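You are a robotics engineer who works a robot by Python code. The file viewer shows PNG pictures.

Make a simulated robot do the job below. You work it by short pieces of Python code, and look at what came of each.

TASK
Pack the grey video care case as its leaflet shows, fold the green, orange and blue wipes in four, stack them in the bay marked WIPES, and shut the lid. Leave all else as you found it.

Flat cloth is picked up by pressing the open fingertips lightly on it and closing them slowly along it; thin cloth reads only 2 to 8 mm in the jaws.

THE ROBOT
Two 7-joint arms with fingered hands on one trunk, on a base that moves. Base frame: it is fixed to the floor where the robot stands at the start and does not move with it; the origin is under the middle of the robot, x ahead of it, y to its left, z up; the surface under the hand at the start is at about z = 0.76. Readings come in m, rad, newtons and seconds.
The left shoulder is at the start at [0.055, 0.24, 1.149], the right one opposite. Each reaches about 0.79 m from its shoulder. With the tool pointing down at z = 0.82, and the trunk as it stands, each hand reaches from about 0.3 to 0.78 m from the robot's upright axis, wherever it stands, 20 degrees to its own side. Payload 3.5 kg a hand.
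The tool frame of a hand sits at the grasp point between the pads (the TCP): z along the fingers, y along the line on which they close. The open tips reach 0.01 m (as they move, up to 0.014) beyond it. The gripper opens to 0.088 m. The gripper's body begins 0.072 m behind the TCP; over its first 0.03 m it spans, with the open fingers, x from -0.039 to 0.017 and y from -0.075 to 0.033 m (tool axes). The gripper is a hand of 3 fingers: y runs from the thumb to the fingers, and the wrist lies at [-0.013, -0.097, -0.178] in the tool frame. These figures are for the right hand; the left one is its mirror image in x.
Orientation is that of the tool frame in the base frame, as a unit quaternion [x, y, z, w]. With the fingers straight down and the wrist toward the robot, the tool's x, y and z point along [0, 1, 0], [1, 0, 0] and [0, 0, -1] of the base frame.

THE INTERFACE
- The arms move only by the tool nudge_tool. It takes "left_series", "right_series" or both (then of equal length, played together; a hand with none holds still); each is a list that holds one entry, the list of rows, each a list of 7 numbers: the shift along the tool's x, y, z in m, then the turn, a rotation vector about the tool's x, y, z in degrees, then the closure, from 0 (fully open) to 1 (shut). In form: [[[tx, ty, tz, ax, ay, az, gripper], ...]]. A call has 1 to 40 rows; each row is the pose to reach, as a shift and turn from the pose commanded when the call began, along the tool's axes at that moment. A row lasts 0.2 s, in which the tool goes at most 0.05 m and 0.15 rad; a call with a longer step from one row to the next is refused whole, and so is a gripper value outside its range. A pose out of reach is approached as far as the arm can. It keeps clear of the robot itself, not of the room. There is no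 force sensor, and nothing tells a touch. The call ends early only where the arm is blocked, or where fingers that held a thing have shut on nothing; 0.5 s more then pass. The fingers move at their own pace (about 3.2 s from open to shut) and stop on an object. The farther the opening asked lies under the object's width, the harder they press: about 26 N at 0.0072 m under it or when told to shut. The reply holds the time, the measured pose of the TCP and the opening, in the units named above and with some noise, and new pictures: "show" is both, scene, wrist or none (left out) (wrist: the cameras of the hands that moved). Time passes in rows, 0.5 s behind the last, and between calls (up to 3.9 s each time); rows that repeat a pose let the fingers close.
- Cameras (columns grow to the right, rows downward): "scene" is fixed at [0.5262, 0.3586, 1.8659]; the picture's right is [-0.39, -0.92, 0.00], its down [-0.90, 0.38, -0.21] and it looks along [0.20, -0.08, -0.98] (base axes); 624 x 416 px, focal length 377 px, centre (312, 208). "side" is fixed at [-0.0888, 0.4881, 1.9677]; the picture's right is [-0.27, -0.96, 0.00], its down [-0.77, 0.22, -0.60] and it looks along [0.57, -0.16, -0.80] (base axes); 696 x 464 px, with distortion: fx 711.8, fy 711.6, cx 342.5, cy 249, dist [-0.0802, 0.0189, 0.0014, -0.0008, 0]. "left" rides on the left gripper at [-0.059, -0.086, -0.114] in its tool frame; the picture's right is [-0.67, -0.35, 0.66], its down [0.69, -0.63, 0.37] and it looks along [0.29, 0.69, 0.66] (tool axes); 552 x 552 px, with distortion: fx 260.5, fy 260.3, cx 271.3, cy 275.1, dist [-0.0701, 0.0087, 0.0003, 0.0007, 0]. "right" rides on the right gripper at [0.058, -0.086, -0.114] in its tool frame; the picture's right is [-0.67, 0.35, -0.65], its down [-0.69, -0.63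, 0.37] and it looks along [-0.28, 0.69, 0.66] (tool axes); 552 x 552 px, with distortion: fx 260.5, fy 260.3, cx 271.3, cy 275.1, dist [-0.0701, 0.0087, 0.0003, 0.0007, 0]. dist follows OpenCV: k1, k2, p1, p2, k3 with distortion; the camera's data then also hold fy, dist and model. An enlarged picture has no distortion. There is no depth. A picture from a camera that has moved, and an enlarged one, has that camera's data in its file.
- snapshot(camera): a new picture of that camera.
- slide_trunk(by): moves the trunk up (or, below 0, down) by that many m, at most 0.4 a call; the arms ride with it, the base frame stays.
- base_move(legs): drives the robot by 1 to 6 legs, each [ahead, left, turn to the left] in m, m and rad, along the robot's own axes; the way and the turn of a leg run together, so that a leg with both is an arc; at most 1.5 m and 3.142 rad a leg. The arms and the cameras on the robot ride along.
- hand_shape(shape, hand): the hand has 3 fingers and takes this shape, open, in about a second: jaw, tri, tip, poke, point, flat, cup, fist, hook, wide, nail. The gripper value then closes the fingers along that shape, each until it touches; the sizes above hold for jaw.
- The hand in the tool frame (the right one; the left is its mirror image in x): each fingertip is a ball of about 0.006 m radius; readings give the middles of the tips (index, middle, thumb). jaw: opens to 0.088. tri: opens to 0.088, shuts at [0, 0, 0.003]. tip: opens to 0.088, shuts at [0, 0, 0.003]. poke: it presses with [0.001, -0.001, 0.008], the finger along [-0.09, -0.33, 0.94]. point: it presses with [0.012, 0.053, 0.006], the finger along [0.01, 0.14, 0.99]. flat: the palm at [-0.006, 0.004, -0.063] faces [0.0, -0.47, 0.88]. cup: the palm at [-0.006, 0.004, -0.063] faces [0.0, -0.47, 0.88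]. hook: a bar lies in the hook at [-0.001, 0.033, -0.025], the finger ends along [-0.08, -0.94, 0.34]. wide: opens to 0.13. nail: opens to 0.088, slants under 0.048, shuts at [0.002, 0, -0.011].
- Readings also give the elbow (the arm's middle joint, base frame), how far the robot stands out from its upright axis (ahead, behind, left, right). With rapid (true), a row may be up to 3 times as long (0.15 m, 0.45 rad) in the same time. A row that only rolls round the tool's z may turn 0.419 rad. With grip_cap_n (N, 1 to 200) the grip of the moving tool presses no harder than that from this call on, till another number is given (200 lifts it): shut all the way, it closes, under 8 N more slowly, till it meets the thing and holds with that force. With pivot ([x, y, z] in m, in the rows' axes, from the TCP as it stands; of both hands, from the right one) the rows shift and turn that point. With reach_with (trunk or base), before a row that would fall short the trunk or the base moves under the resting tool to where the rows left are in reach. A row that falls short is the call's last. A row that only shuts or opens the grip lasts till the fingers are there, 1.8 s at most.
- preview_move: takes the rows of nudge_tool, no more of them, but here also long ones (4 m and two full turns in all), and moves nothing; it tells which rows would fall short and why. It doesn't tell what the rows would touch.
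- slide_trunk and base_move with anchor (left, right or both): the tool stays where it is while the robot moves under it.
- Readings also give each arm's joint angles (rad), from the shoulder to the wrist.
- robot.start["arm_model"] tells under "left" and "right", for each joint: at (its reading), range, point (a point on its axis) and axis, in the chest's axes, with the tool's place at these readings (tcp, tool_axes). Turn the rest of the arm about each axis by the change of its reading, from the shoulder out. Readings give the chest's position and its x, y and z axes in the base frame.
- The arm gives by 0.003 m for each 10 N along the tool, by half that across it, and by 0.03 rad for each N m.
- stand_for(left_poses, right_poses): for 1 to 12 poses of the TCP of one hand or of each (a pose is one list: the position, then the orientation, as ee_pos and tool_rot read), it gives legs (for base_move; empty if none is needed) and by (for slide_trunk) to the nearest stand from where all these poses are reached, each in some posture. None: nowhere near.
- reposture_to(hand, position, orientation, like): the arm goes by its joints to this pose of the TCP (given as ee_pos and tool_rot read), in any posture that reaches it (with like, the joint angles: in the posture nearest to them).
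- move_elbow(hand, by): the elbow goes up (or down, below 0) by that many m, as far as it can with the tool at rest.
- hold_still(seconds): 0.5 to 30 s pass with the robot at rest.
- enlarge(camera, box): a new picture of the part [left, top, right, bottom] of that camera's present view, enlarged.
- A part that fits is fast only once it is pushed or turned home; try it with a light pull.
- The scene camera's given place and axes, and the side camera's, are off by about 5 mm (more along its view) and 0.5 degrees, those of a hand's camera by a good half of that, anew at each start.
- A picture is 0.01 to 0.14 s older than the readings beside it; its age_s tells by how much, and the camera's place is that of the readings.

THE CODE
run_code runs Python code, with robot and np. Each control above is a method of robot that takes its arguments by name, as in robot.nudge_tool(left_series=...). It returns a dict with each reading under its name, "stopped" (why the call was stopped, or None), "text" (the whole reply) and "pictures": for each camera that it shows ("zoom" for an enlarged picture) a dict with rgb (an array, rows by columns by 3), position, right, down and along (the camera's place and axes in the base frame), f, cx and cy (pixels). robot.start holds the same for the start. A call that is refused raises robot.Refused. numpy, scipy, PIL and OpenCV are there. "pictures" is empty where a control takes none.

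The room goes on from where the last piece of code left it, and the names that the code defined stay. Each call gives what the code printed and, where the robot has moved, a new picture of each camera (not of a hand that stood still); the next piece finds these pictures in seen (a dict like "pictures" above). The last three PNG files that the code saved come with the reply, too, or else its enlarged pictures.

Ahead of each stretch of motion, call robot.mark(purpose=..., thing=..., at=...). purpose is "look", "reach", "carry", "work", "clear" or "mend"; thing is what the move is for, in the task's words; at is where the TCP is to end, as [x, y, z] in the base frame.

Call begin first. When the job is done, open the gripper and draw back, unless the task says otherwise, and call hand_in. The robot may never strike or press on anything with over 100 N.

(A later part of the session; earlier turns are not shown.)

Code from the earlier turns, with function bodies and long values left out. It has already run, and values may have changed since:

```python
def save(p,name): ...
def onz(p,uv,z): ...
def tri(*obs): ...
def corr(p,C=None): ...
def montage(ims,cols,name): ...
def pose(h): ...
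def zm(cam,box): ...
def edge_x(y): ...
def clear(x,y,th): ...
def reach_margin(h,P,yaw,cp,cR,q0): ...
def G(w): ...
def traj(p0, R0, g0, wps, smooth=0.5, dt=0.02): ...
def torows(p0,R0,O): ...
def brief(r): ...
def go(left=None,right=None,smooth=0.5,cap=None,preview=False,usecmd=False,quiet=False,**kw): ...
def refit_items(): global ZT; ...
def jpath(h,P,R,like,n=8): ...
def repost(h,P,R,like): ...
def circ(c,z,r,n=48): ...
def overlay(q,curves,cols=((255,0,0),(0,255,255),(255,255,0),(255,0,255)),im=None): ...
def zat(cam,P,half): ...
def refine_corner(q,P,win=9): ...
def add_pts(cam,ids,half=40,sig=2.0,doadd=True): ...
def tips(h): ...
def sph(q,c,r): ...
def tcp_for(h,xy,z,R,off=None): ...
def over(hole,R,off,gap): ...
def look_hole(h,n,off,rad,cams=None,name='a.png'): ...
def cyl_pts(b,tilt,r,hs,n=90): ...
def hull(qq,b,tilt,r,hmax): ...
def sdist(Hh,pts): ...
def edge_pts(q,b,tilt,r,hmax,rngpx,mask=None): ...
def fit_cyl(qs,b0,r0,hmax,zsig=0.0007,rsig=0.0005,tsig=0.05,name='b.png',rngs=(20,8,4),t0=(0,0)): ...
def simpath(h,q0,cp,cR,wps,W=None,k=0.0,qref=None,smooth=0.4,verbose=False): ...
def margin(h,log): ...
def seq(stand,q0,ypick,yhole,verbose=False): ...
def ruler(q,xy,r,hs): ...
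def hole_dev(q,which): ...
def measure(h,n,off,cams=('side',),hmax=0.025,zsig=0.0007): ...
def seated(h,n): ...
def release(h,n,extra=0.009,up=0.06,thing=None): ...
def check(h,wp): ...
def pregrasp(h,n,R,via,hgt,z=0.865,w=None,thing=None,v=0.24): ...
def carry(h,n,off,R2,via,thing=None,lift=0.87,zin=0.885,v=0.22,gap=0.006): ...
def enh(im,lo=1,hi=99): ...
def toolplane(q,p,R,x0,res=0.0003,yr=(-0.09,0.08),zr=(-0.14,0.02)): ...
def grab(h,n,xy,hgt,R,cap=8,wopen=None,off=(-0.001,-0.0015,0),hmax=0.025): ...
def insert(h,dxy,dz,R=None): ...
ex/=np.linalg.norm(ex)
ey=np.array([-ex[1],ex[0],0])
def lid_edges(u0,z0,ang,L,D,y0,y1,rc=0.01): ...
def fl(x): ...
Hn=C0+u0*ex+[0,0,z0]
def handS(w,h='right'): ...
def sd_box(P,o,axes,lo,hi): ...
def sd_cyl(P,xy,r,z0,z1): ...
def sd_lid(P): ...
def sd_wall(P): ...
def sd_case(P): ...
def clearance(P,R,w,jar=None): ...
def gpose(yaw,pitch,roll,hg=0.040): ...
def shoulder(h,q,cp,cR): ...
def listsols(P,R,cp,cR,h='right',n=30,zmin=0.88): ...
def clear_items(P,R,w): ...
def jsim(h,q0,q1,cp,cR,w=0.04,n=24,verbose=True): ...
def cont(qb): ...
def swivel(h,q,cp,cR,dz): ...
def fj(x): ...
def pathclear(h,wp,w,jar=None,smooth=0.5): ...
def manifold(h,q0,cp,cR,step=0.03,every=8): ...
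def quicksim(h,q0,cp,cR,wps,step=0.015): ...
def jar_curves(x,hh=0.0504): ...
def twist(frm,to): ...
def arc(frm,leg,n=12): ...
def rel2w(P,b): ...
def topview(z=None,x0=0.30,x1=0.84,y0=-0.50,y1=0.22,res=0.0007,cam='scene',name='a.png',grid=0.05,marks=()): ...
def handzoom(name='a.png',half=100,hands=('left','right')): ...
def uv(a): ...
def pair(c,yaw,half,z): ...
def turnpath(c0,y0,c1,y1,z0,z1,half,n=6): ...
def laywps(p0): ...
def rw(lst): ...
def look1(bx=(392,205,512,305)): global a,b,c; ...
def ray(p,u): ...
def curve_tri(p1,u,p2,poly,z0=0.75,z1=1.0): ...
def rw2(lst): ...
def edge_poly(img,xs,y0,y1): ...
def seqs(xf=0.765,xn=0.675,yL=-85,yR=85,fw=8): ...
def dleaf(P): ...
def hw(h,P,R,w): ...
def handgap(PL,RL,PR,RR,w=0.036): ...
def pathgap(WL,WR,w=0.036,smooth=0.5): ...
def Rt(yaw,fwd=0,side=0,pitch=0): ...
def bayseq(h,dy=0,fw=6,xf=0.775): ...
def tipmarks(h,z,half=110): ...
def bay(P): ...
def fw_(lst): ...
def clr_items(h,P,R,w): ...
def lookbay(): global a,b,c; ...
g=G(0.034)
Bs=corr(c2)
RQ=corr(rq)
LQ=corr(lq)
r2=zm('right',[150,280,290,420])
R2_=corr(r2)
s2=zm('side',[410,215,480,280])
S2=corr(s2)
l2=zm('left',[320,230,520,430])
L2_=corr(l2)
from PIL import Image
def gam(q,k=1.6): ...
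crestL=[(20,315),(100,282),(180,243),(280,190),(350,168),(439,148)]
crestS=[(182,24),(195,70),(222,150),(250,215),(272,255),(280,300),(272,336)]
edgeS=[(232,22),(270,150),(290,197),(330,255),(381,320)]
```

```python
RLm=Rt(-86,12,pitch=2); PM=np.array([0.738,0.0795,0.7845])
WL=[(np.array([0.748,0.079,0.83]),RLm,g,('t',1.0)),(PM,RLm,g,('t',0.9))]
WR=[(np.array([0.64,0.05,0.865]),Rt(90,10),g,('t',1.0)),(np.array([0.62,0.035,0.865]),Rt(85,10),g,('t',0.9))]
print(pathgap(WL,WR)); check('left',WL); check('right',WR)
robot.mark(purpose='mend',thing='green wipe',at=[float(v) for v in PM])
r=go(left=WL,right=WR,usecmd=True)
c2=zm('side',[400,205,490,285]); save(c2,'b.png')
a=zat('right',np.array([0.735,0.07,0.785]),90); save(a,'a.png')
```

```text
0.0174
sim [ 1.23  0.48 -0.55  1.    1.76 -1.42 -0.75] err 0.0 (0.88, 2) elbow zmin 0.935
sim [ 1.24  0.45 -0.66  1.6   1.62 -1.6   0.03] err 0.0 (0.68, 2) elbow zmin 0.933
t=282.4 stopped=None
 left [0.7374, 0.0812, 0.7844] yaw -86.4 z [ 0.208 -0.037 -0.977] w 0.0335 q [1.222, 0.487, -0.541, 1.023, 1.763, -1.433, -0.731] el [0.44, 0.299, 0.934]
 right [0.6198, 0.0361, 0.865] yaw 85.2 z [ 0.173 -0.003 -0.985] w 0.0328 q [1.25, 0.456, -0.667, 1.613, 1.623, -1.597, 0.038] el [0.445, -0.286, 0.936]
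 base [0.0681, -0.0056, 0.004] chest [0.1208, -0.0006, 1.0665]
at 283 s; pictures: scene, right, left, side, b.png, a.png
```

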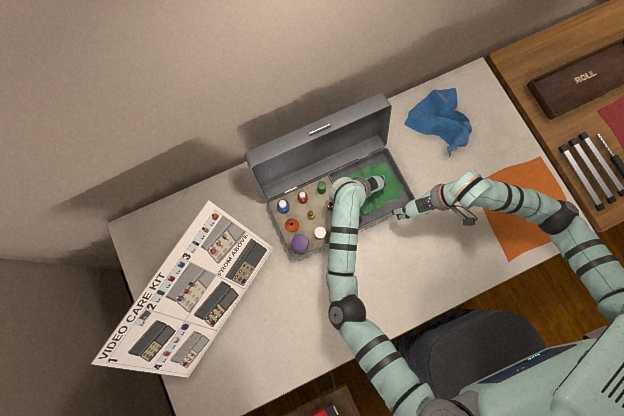

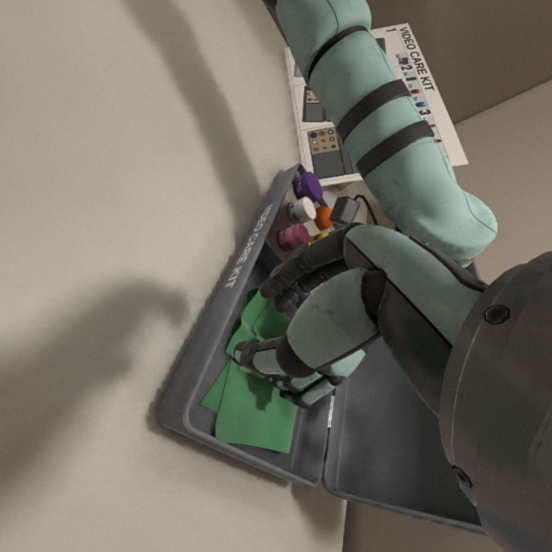

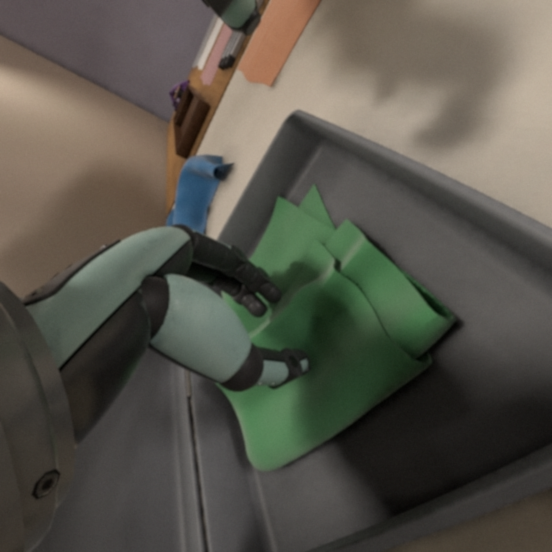

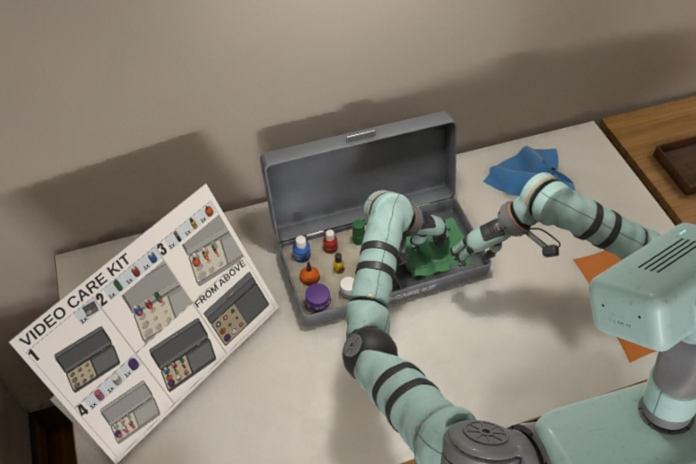

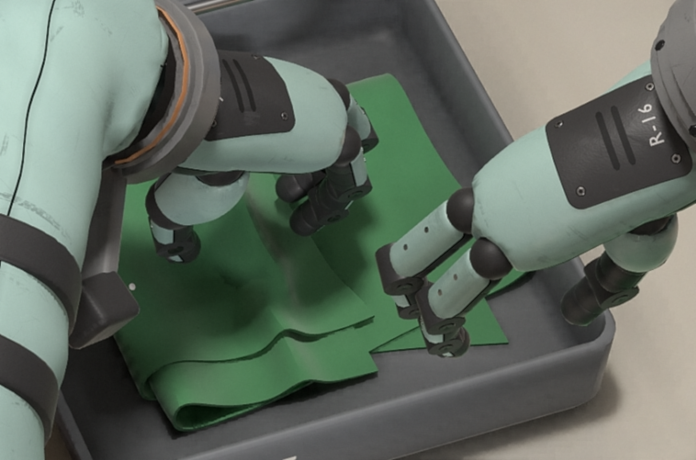

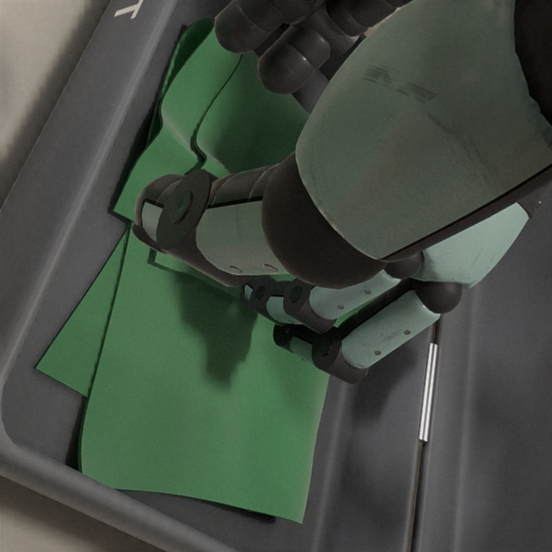

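```python
WL=[(None,None,1.0,('t',1.6)),(None,None,1.0,('t',0.5)),(PM+[0,-0.004,0.025],RLm,1.0,('t',0.9))]
r=go(left=WL,usecmd=True,smooth=0)
c2=zm('side',[400,205,490,285]); save(c2,'b.png')
a=zat('right',np.array([0.735,0.07,0.785]),90); save(a,'a.png')
```

```text
t=286.5 stopped=None
 left [0.7381, 0.0773, 0.8095] yaw -86.4 z [ 0.208 -0.037 -0.977] w 0.0023 q [1.264, 0.517, -0.572, 1.056, 1.803, -1.452, -0.672] el [0.446, 0.303, 0.948]
 right [0.6198, 0.0361, 0.865] yaw 85.2 z [ 0.173 -0.003 -0.985] w 0.0328 q [1.251, 0.456, -0.665, 1.614, 1.623, -1.599, 0.038] el [0.445, -0.286, 0.936]
 base [0.0681, -0.0056, 0.004] chest [0.1209, -0.0006, 1.0662]
at 287 s; pictures: scene, left, side, b.png, a.png
```

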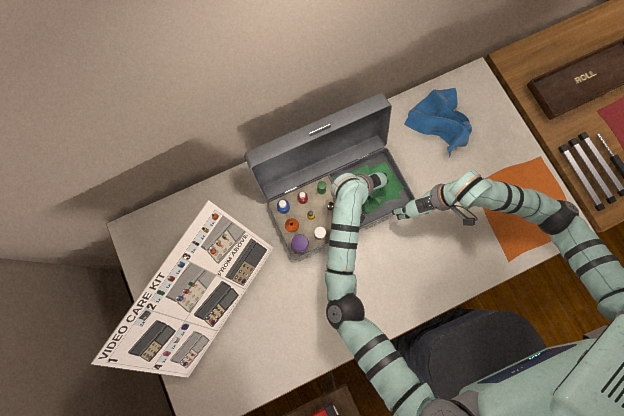

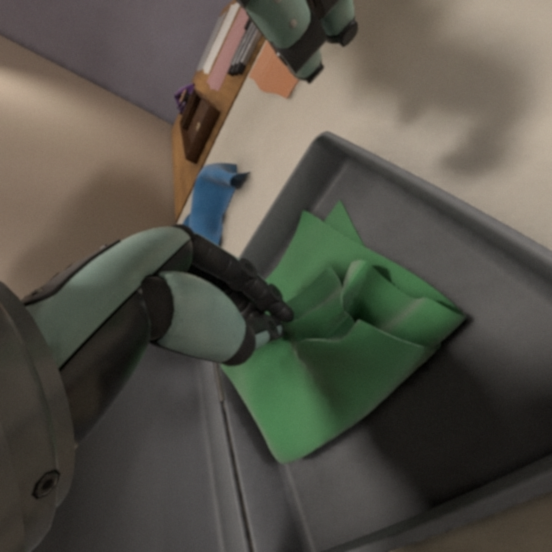

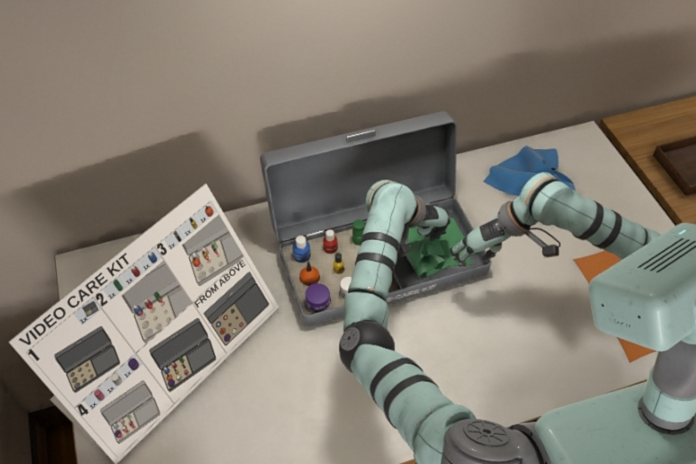

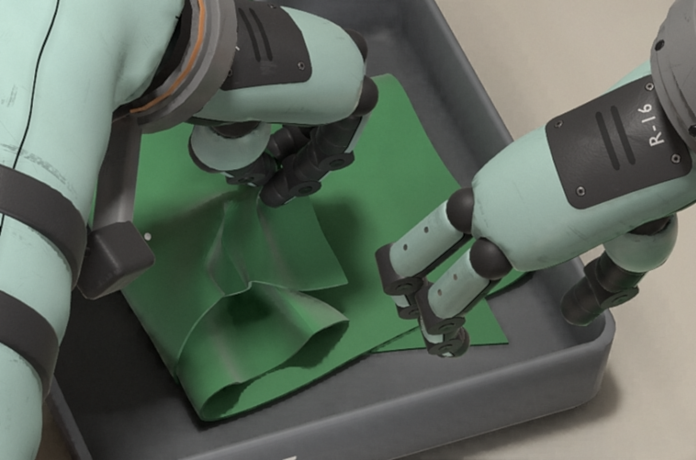

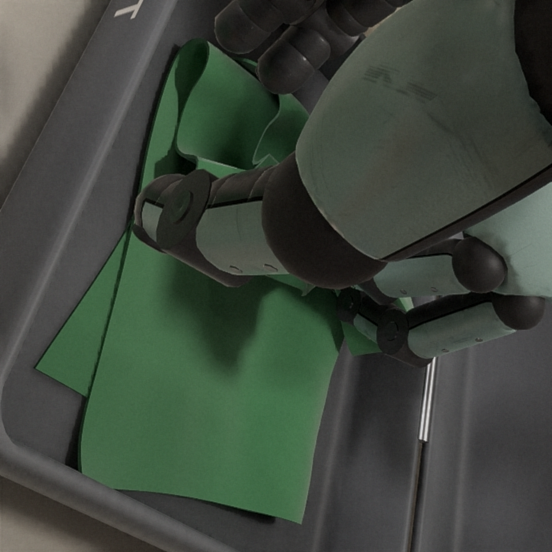

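```python
WL=[(np.array([0.738,0.066,0.824]),RLm,1.0,('t',0.6)),(np.array([0.738,0.044,0.822]),RLm,1.0,('t',0.8))]
r=go(left=WL,usecmd=True,smooth=0.3)
c2=zm('side',[400,205,490,285]); save(c2,'b.png')
a=zat('right',np.array([0.735,0.07,0.785]),90); save(a,'a.png')
lq=zm('left',[230,190,500,460]); save(lq,'c.png')
```

```text
t=289.0 stopped=None
 left [0.7382, 0.0454, 0.8213] yaw -86.4 z [ 0.206 -0.037 -0.978] w 0.0008 q [1.312, 0.466, -0.595, 1.037, 1.773, -1.442, -0.621] el [0.453, 0.284, 0.955]
 right [0.6198, 0.036, 0.865] yaw 85.2 z [ 0.173 -0.003 -0.985] w 0.0328 q [1.251, 0.456, -0.665, 1.614, 1.623, -1.599, 0.038] el [0.445, -0.286, 0.936]
 base [0.0681, -0.0056, 0.004] chest [0.121, -0.0007, 1.0662]
at 289 s; pictures: scene, left, side, b.png, a.png, c.png
```

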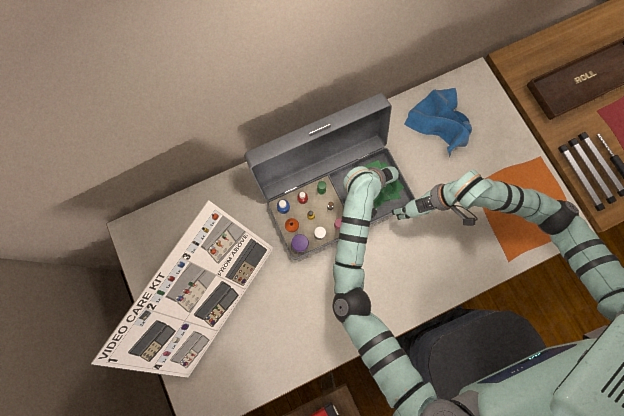

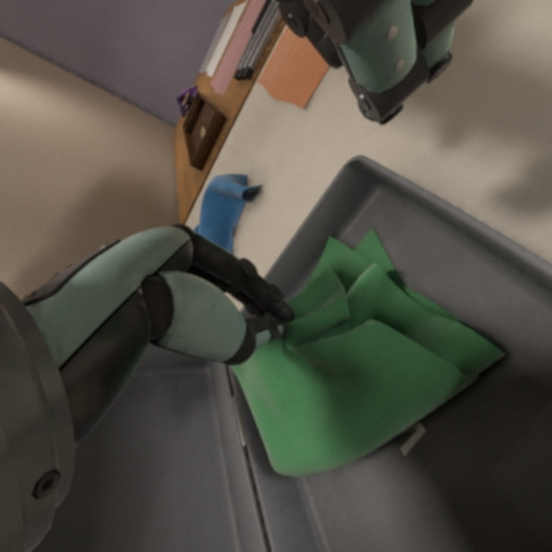

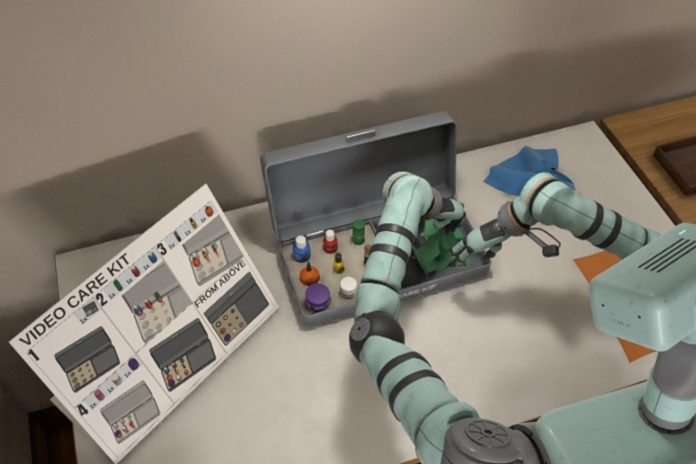

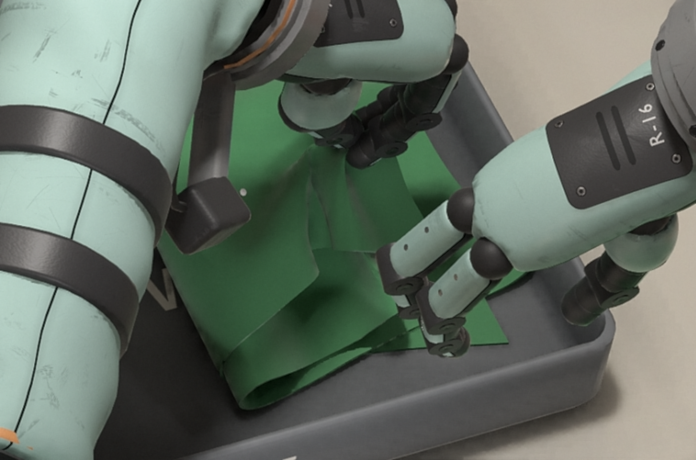

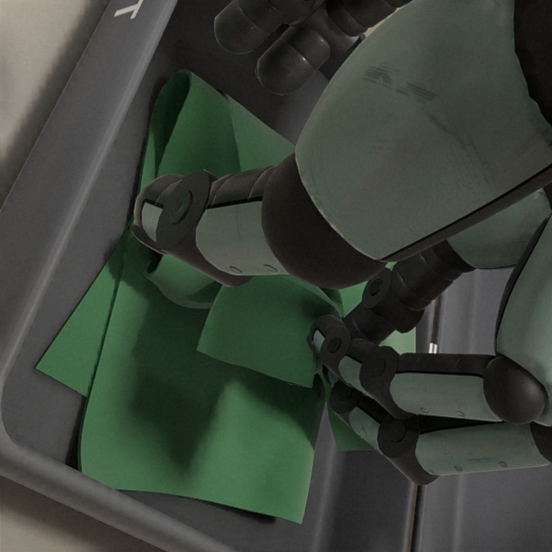

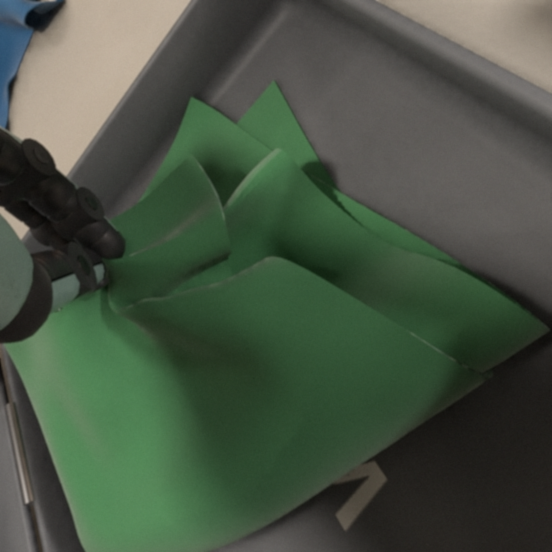

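```python
Bs=corr(c2); RQ=corr(a); LQ=corr(lq)
print('fold near inner',tri((Bs,(243,406)),(LQ,(549,330))))
print('fold near outer',tri((Bs,(221,368)),(LQ,(490,375))))
for z in (0.775,0.785): print('fold mid',np.round(onz(LQ,(350,467),z),4),np.round(onz(LQ,(220,545),z),4))
print('L4 tail near',tri((RQ,(197,349)),(LQ,(191,154))))
print('L3 crest near',tri((RQ,(146,272)),(LQ,(279,149))))
```

```text
fold near inner (array([0.6698, 0.1057, 0.7729]), [0.0005, 0.0005])
fold near outer (array([0.6834, 0.1089, 0.7791]), [0.0001, 0.0001])
fold mid [0.7244 0.1108 0.775 ] [0.7739 0.1125 0.775 ]
fold mid [0.7192 0.112  0.785 ] [0.7652 0.1136 0.785 ]
L4 tail near (array([0.7017, 0.0232, 0.7969]), [0.0019, 0.0019])
L3 crest near (array([0.6824, 0.0373, 0.7846]), [0.0019, 0.0019])
at 289 s; pictures: none, as the robot has not moved
```

```python
P0=np.array([0.685,0.04,0.78])
s1=zat('scene',P0,16); r1=zat('right',P0,45); l1=zat('left',P0,55); d1=zat('side',P0,28)
Image.fromarray(gam(s1,1.8)).save('a.png'); montage([gam(r1,2),gam(l1,2)],2,'b.png'); Image.fromarray(gam(d1,1.8)).save('c.png')
```

```text
at 289 s; pictures: a.png, b.png, c.png
```

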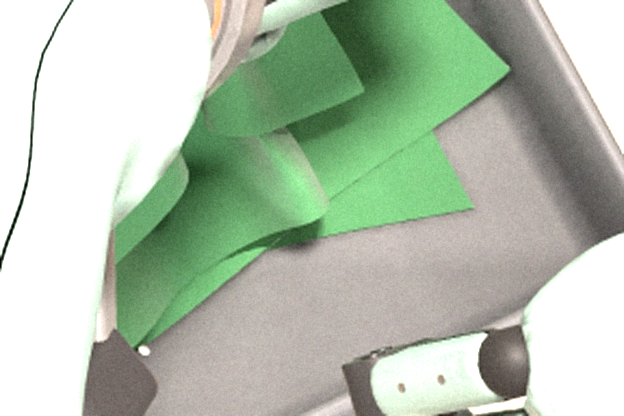

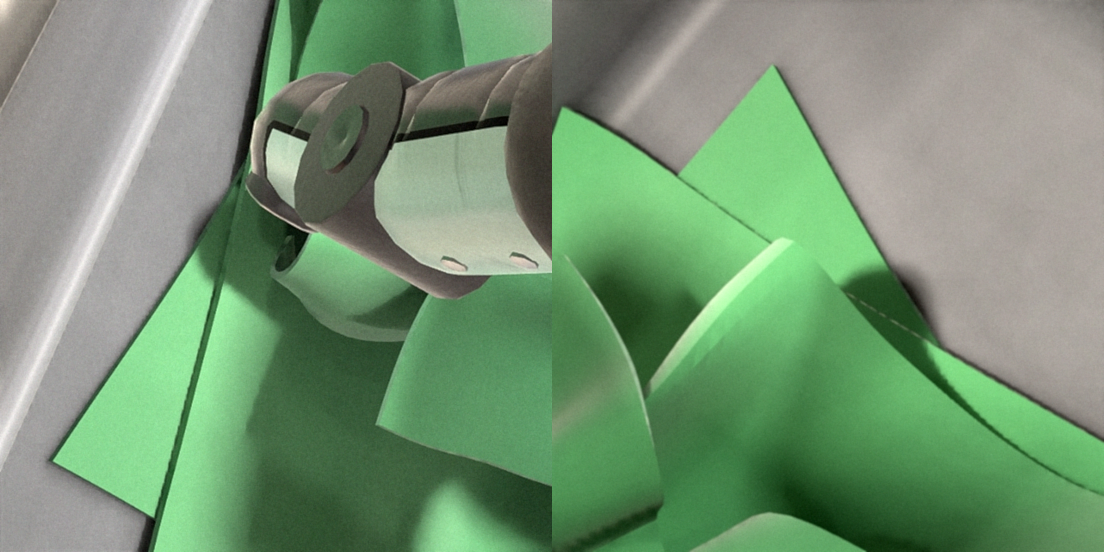

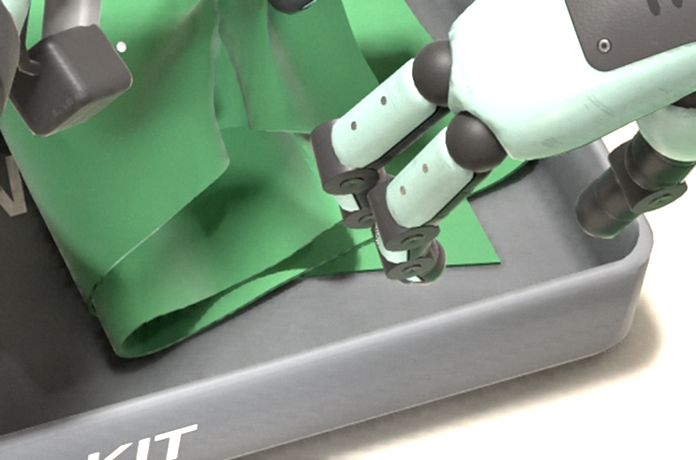

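```python
S1=corr(s1); R1=corr(r1); L1=corr(l1)
print('hem near end',tri((S1,(328,208)),(L1,(790-552,241))), tri((S1,(328,208)),(R1,(271,272))))
print('hem at L4 edge',tri((S1,(287,130)),(L1,(648-552,392))))
def casegap(h,P,R,w):
    W_,ra=hw(h,P,R,w); d=W_-Hn; u=d@ex; v=d@ey; z=W_[:,2]
    def wall(du): return np.hypot(np.maximum(np.abs(du)-0.003,0),np.maximum(z-0.802,0))-ra
    return dict(front=round(float(np.min(wall(u+0.187))),3),right=round(float(np.min(wall(v+0.198))),3),back=round(float(np.min(wall(u+0.002))),3),div=round(float(np.min(wall(v+0.01))),3))
PLn,RLn=pose('left')
for tl,yw in ((15,90),(22,90),(30,90),(22,100)):
    P=np.array([0.687,0.039,0.783]); R=Rt(yw,tl,pitch=2)
    print(tl,yw,round(handgap(PLn,RLn,P,R,0.02),3),casegap('right',P,R,0.026))
```

```text
hem near end (array([0.6827, 0.0392, 0.7885]), [0.0002, 0.0002]) (array([0.6829, 0.0377, 0.7817]), [0.0008, 0.0008])
hem at L4 edge (array([0.7037, 0.043 , 0.7944]), [0.0024, 0.0024])
15 90 0.009 {'front': 0.022, 'right': 0.015, 'back': 0.121, 'div': 0.083}
22 90 0.017 {'front': 0.018, 'right': 0.014, 'back': 0.121, 'div': 0.082}
30 90 0.025 {'front': 0.013, 'right': 0.014, 'back': 0.121, 'div': 0.082}
22 100 0.016 {'front': 0.014, 'right': 0.015, 'back': 0.124, 'div': 0.082}
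at 289 s; pictures: none, as the robot has not moved
```

```python
WL=[(np.array([0.736,0.042,0.851]),RLm,1.0,('t',0.9))]
r=go(left=WL,usecmd=True,smooth=0.3)
def lookhem(P0=np.array([0.70,0.05,0.79])):
    global s1,r1,l1,d1
    s1=zat('scene',P0,22); r1=zat('right',P0,70); l1=zat('left',P0,90); d1=zat('side',P0,38)
    Image.fromarray(gam(s1,1.5)).save('a.png'); montage([gam(r1,1.8),gam(l1,1.8)],2,'b.png'); Image.fromarray(gam(d1,1.5)).save('c.png')
lookhem()
```

```text
t=290.5 stopped=None
 left [0.7362, 0.0438, 0.8508] yaw -86.4 z [ 0.208 -0.037 -0.977] w 0.0008 q [1.347, 0.492, -0.593, 1.08, 1.805, -1.489, -0.55] el [0.457, 0.288, 0.968]
 right [0.6198, 0.036, 0.865] yaw 85.2 z [ 0.173 -0.001 -0.985] w 0.0328 q [1.251, 0.456, -0.665, 1.614, 1.623, -1.599, 0.038] el [0.445, -0.286, 0.936]
 base [0.0681, -0.0056, 0.004] chest [0.1209, -0.0007, 1.0662]
at 291 s; pictures: scene, left, side, a.png, b.png, c.png
```

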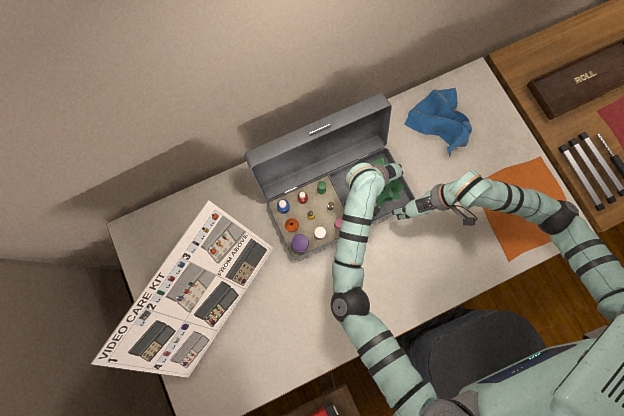

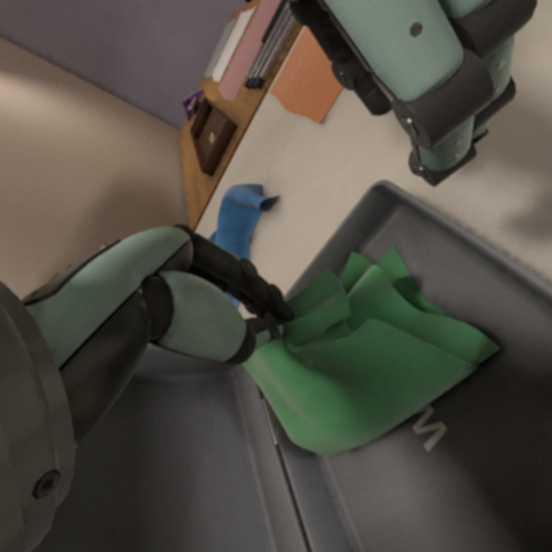

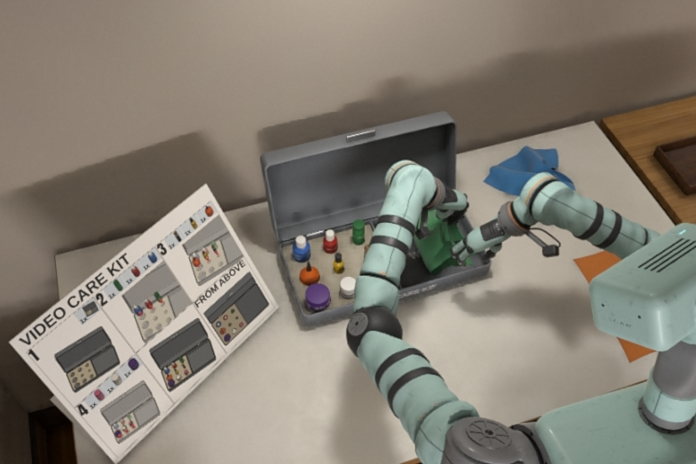

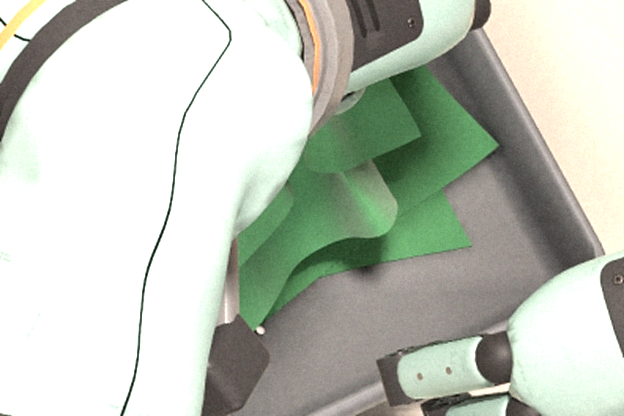

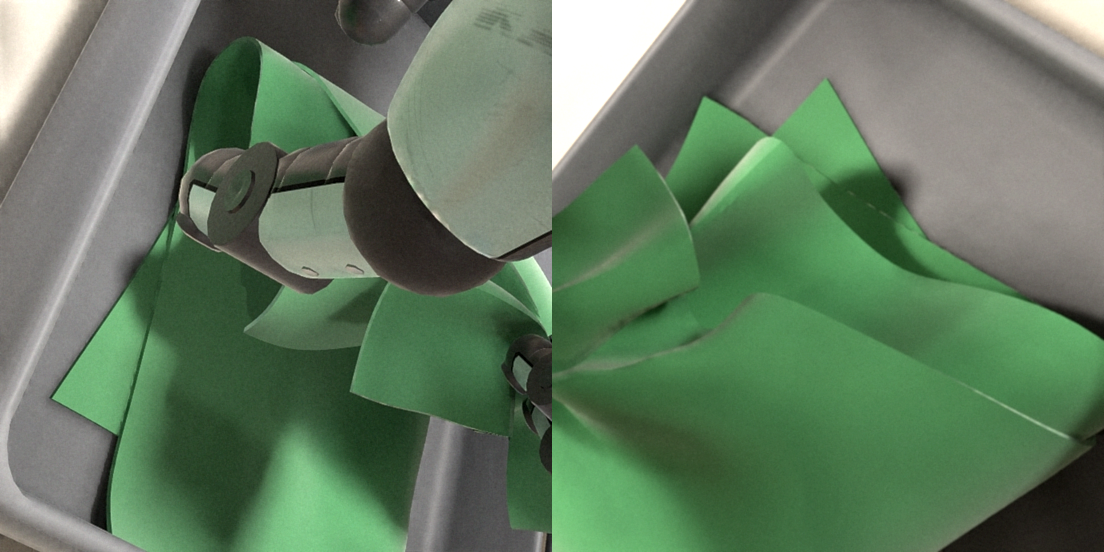

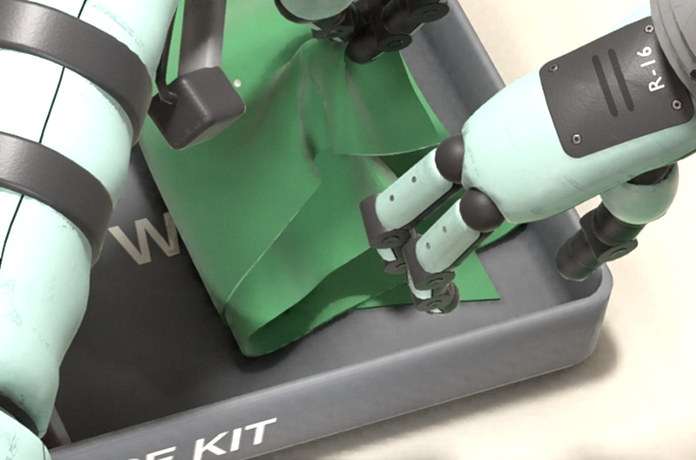

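```python
g=G(0.03)
P1=np.array([0.735,0.026,0.842])
WL=[(P1,RLm,1.0,('t',0.7)),(None,None,g,('t',1.3)),(P1+[-0.03,-0.005,0.035],RLm,g,('t',0.7))]
WR=[(np.array([0.60,0.0,0.865]),Rt(80,8),G(0.036),('t',0.7)),(np.array([0.57,-0.06,0.865]),Rt(70,5),G(0.036),('t',1.3)),(np.array([0.56,-0.08,0.865]),Rt(65,5),G(0.036),('t',0.7))]
robot.mark(purpose='clear',thing='green wipe',at=[float(v) for v in WL[-1][0]])
r=go(left=WL,right=WR,usecmd=True,smooth=0.2)
lookhem(np.array([0.72,0.06,0.78]))
```

```text
t=294.7 stopped=None
 left [0.7049, 0.0223, 0.8769] yaw -86.4 z [ 0.206 -0.035 -0.978] w 0.0281 q [1.34, 0.529, -0.623, 1.279, 1.794, -1.511, -0.36] el [0.455, 0.299, 0.97]
 right [0.5598, -0.0783, 0.8653] yaw 65.2 z [ 0.086 -0.    -0.996] w 0.0351 q [0.997, 0.808, -0.555, 2.093, 1.613, -1.609, 0.487] el [0.387, -0.402, 0.925]
 base [0.0681, -0.0056, 0.004] chest [0.1204, -0.0013, 1.0664]
at 295 s; pictures: scene, right, left, side, a.png, b.png, c.png
```

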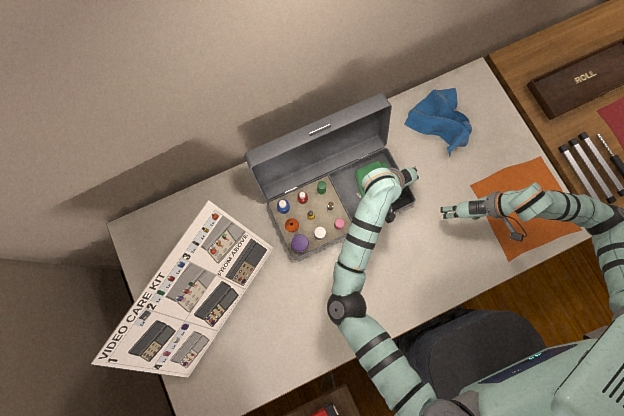

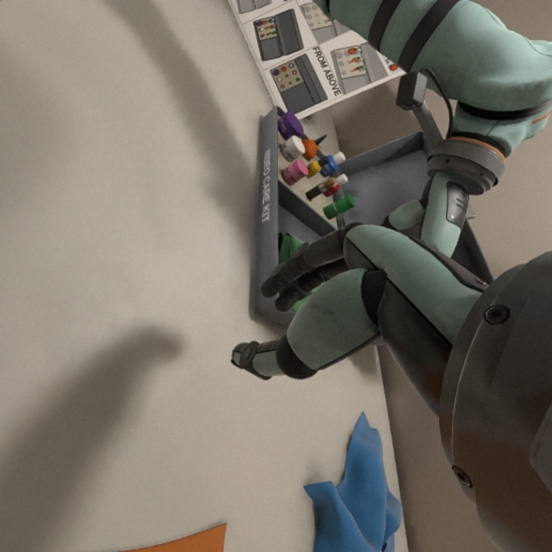

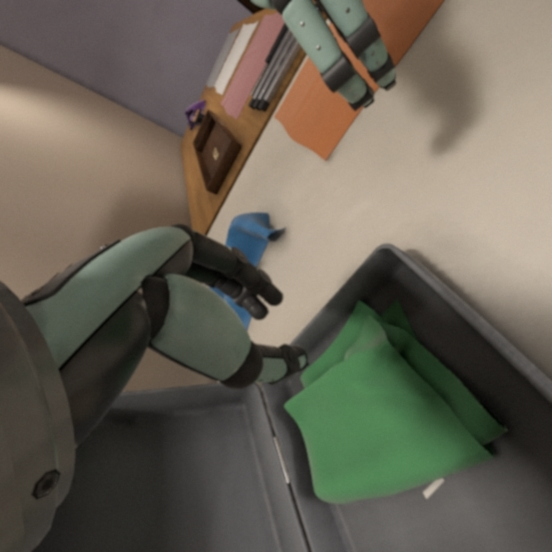

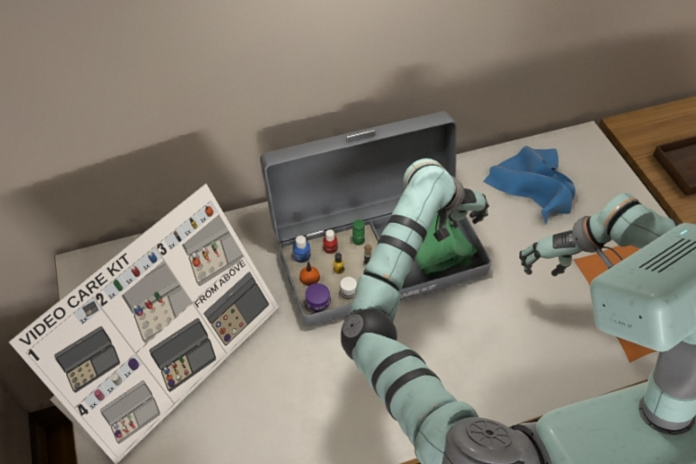

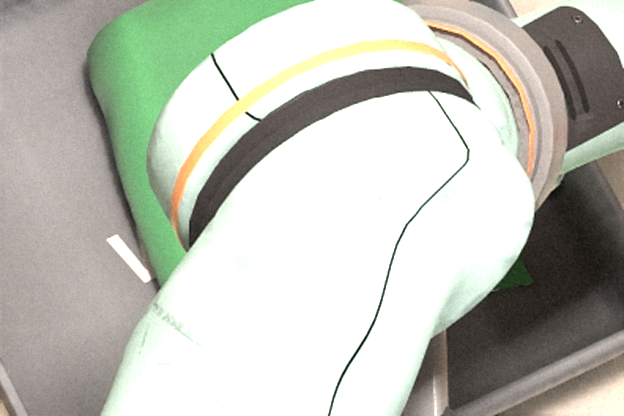

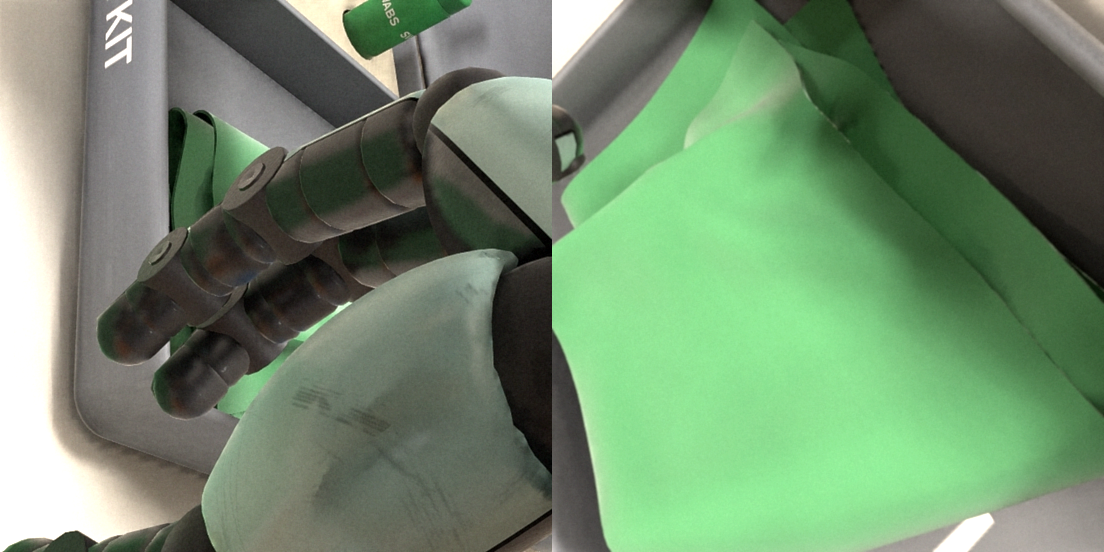

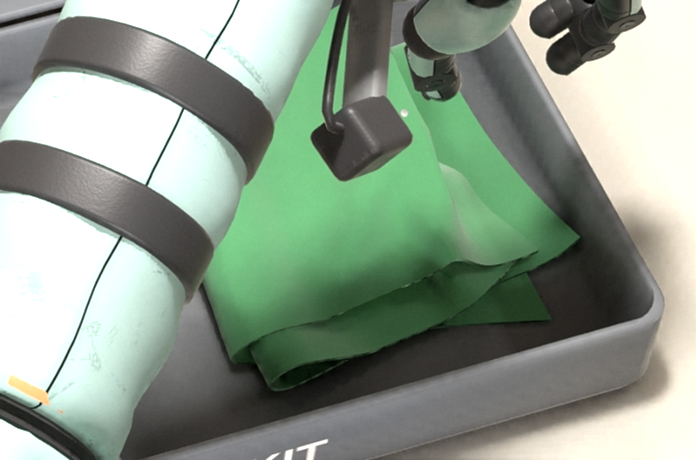

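```python
lq=zm('left',[265,280,525,540]); LQ=corr(lq); Image.fromarray(gam(lq,1.6)).save('a.png')
d2=zm('side',[400,200,490,285]); D2=corr(d2); Image.fromarray(gam(d2,1.5)).save('b.png')
```

```text
at 295 s; pictures: a.png, b.png
```

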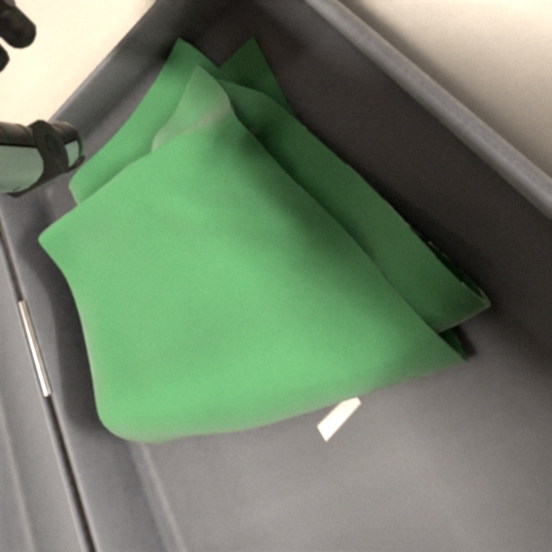

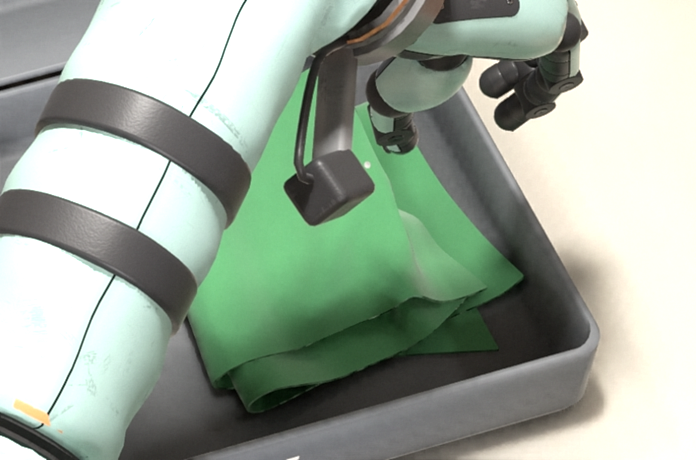

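```python
for n,u,v in (('L4 near',(486,287),(198,66)),('L2 near',(523,277),(179,39)),('L1 near',(498,350),(254,37)),('crest near',(412,298),(234,114)),('tail mid',(403,210),(152,150)),('fold outer',(212,385),(466,359)),('fold inner',(250,411),(491,305))):
    P,e=tri((D2,u),(LQ,v)); print(n,np.round(P,4),e)
for z in (0.785,0.795,0.805): print('far top',z,np.round(onz(LQ,(39,238),z),4),'fold far',np.round(onz(LQ,(110,430),z),4))
print(curve_tri(LQ,(95,196),D2,[(358,105),(380,160),(398,210),(410,260)],0.76,0.84))
```

```text
L4 near [ 0.7004 -0.0035  0.7706] [0.0001, 0.0001]
L2 near [ 0.6986 -0.0177  0.7747] [0.0004, 0.0004]
L1 near [0.6734 0.0017 0.767 ] [0.0003, 0.0003]
crest near [0.6922 0.0315 0.7879] [0.0012, 0.0012]
tail mid [0.7351 0.0192 0.7842] [0.0, 0.0]
fold outer [0.6851 0.1142 0.771 ] [0.0003, 0.0003]
fold inner [0.6692 0.1055 0.7729] [0.0006, 0.0006]
far top 0.785 [0.8223 0.0175 0.785 ] fold far [0.8151 0.0977 0.785 ]
far top 0.795 [0.8113 0.0222 0.795 ] fold far [0.8045 0.0981 0.795 ]
far top 0.805 [0.8003 0.027  0.805 ] fold far [0.7939 0.0985 0.805 ]
(np.float64(0.0), array([0.7889, 0.0118, 0.769 ]))
at 295 s; pictures: none, as the robot has not moved
```

```python
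g=G(0.028)
WL=[(np.array([0.675,0.045,0.87]),Rt(0,pitch=2),g,('t',2.0))]
WR=[(np.array([0.675,-0.168,0.87]),Rt(0,pitch=2),g,('t',2.0))]
print(pathgap(WL,WR)); check('left',WL); check('right',WR)
robot.mark(purpose='reach',thing='orange wipe',at=[0.603,-0.226,0.77])
r=go(left=WL,right=WR,usecmd=True)
lookhem(np.array([0.76,0.04,0.785]))
```

```text
0.055
sim [ 1.28  0.52 -0.76  1.69  1.19 -2.02  1.72] err 0.0 (0.81, 4) elbow zmin 0.95
sim [ 1.09  0.8  -0.59  1.85  1.25 -1.9   1.51] err 0.0 (0.42, 4) elbow zmin 0.925
t=297.8 stopped=None
 left [0.6748, 0.0462, 0.8697] yaw 0.2 z [ 0.037  0.003 -0.999] w 0.0277 q [1.293, 0.538, -0.78, 1.707, 1.208, -2.025, 1.744] el [0.448, 0.303, 0.954]
 right [0.6752, -0.1663, 0.8695] yaw 0.3 z [ 0.033 -0.001 -0.999] w 0.0281 q [1.096, 0.801, -0.588, 1.857, 1.257, -1.909, 1.513] el [0.406, -0.393, 0.945]
 base [0.0681, -0.0056, 0.004] chest [0.1203, -0.0014, 1.0667]
at 298 s; pictures: scene, right, left, side, a.png, b.png, c.png
```

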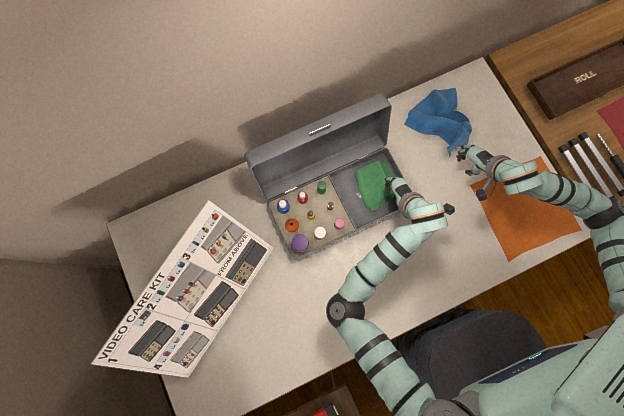

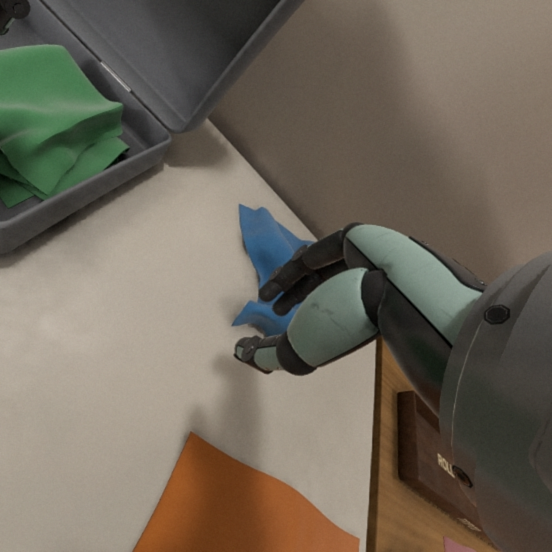

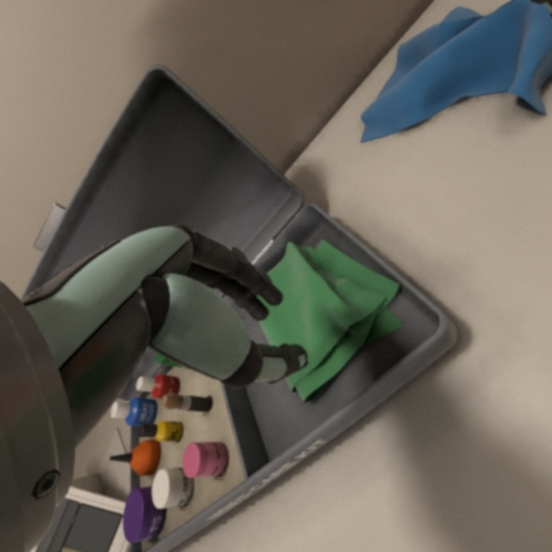

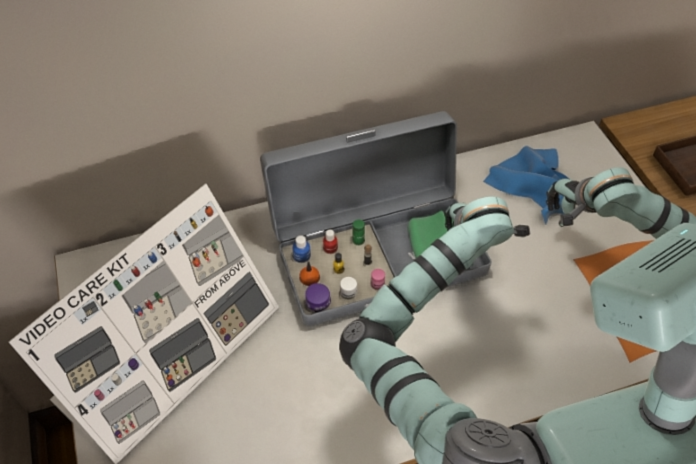

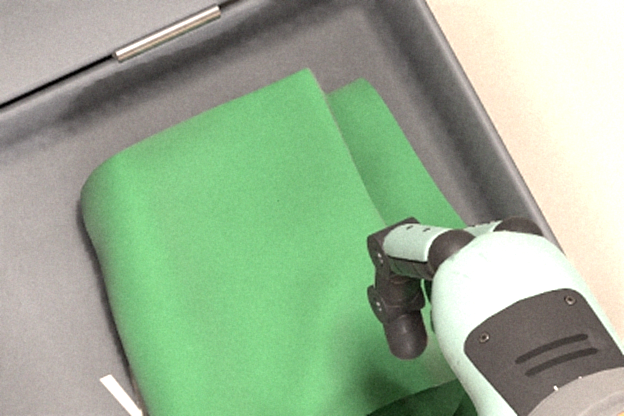

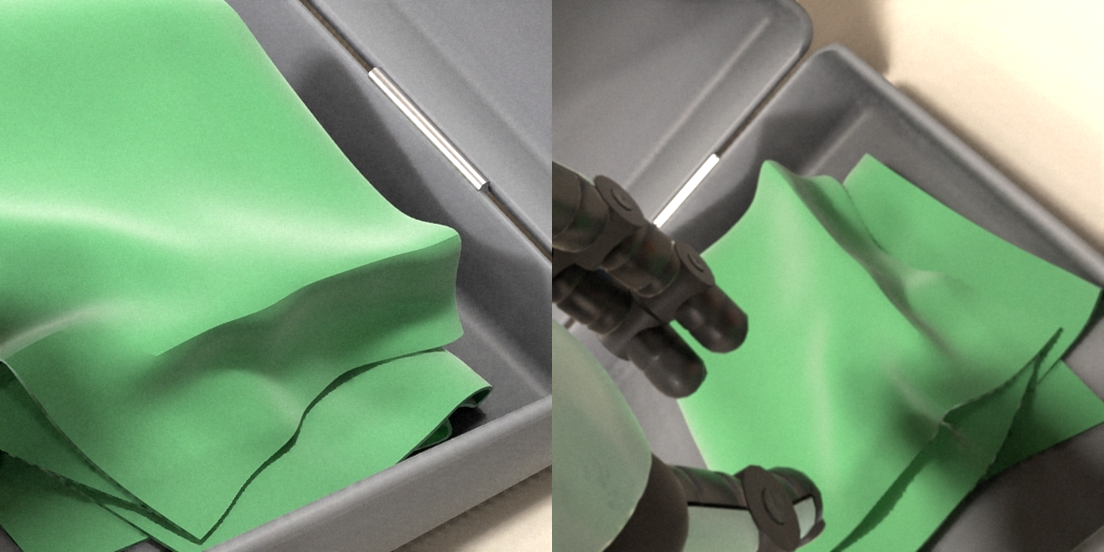

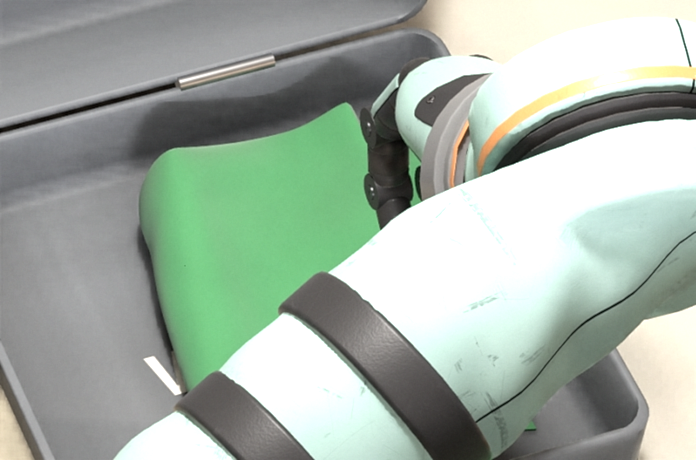

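```python
S1=corr(s1); R1=corr(r1); L1=corr(l1); D1=corr(d1)
print('crest far',tri((R1,(457,232)),(L1,(766-552,162))),tri((R1,(457,232)),(S1,(308,68))))
print('foot far',tri((R1,(462,338)),(L1,(840-552,182))))
footL=[(288,182),(300,215),(330,255),(365,270),(410,282),(470,305),(508,330)]
for u in ((400,355),(340,378),(303,418)): print('foot',curve_tri(R1,u,L1,footL,0.76,0.84))
crestS=[(308,68),(335,125),(365,185),(385,222)]
for u in ((400,255),(330,282),(260,310),(200,335)): print('crest',curve_tri(R1,u,S1,crestS,0.76,0.84))
print('fold far top',tri((D1,(170,150)),(S1,(105,165))))
```

```text
crest far (array([0.7896, 0.027 , 0.8134]), [0.0002, 0.0002]) (array([0.7958, 0.0297, 0.8097]), [0.0011, 0.0011])
foot far (array([0.7873, 0.0161, 0.7873]), [0.0021, 0.0021])
foot (np.float64(0.2), array([0.7748, 0.0211, 0.7805]))
foot (np.float64(0.1), array([0.7576, 0.0221, 0.776 ]))
foot (np.float64(0.1), array([0.7388, 0.0144, 0.777 ]))
crest (np.float64(0.5), array([0.7746, 0.0283, 0.807 ]))
crest (np.float64(0.1), array([0.7533, 0.0268, 0.804 ]))
crest (np.float64(23.4), array([0.7379, 0.0284, 0.797 ]))
crest (np.float64(63.9), array([0.7282, 0.0323, 0.7875]))
fold far top (array([0.7917, 0.0989, 0.8113]), [0.0021, 0.0021])
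at 298 s; pictures: none, as the robot has not moved
```

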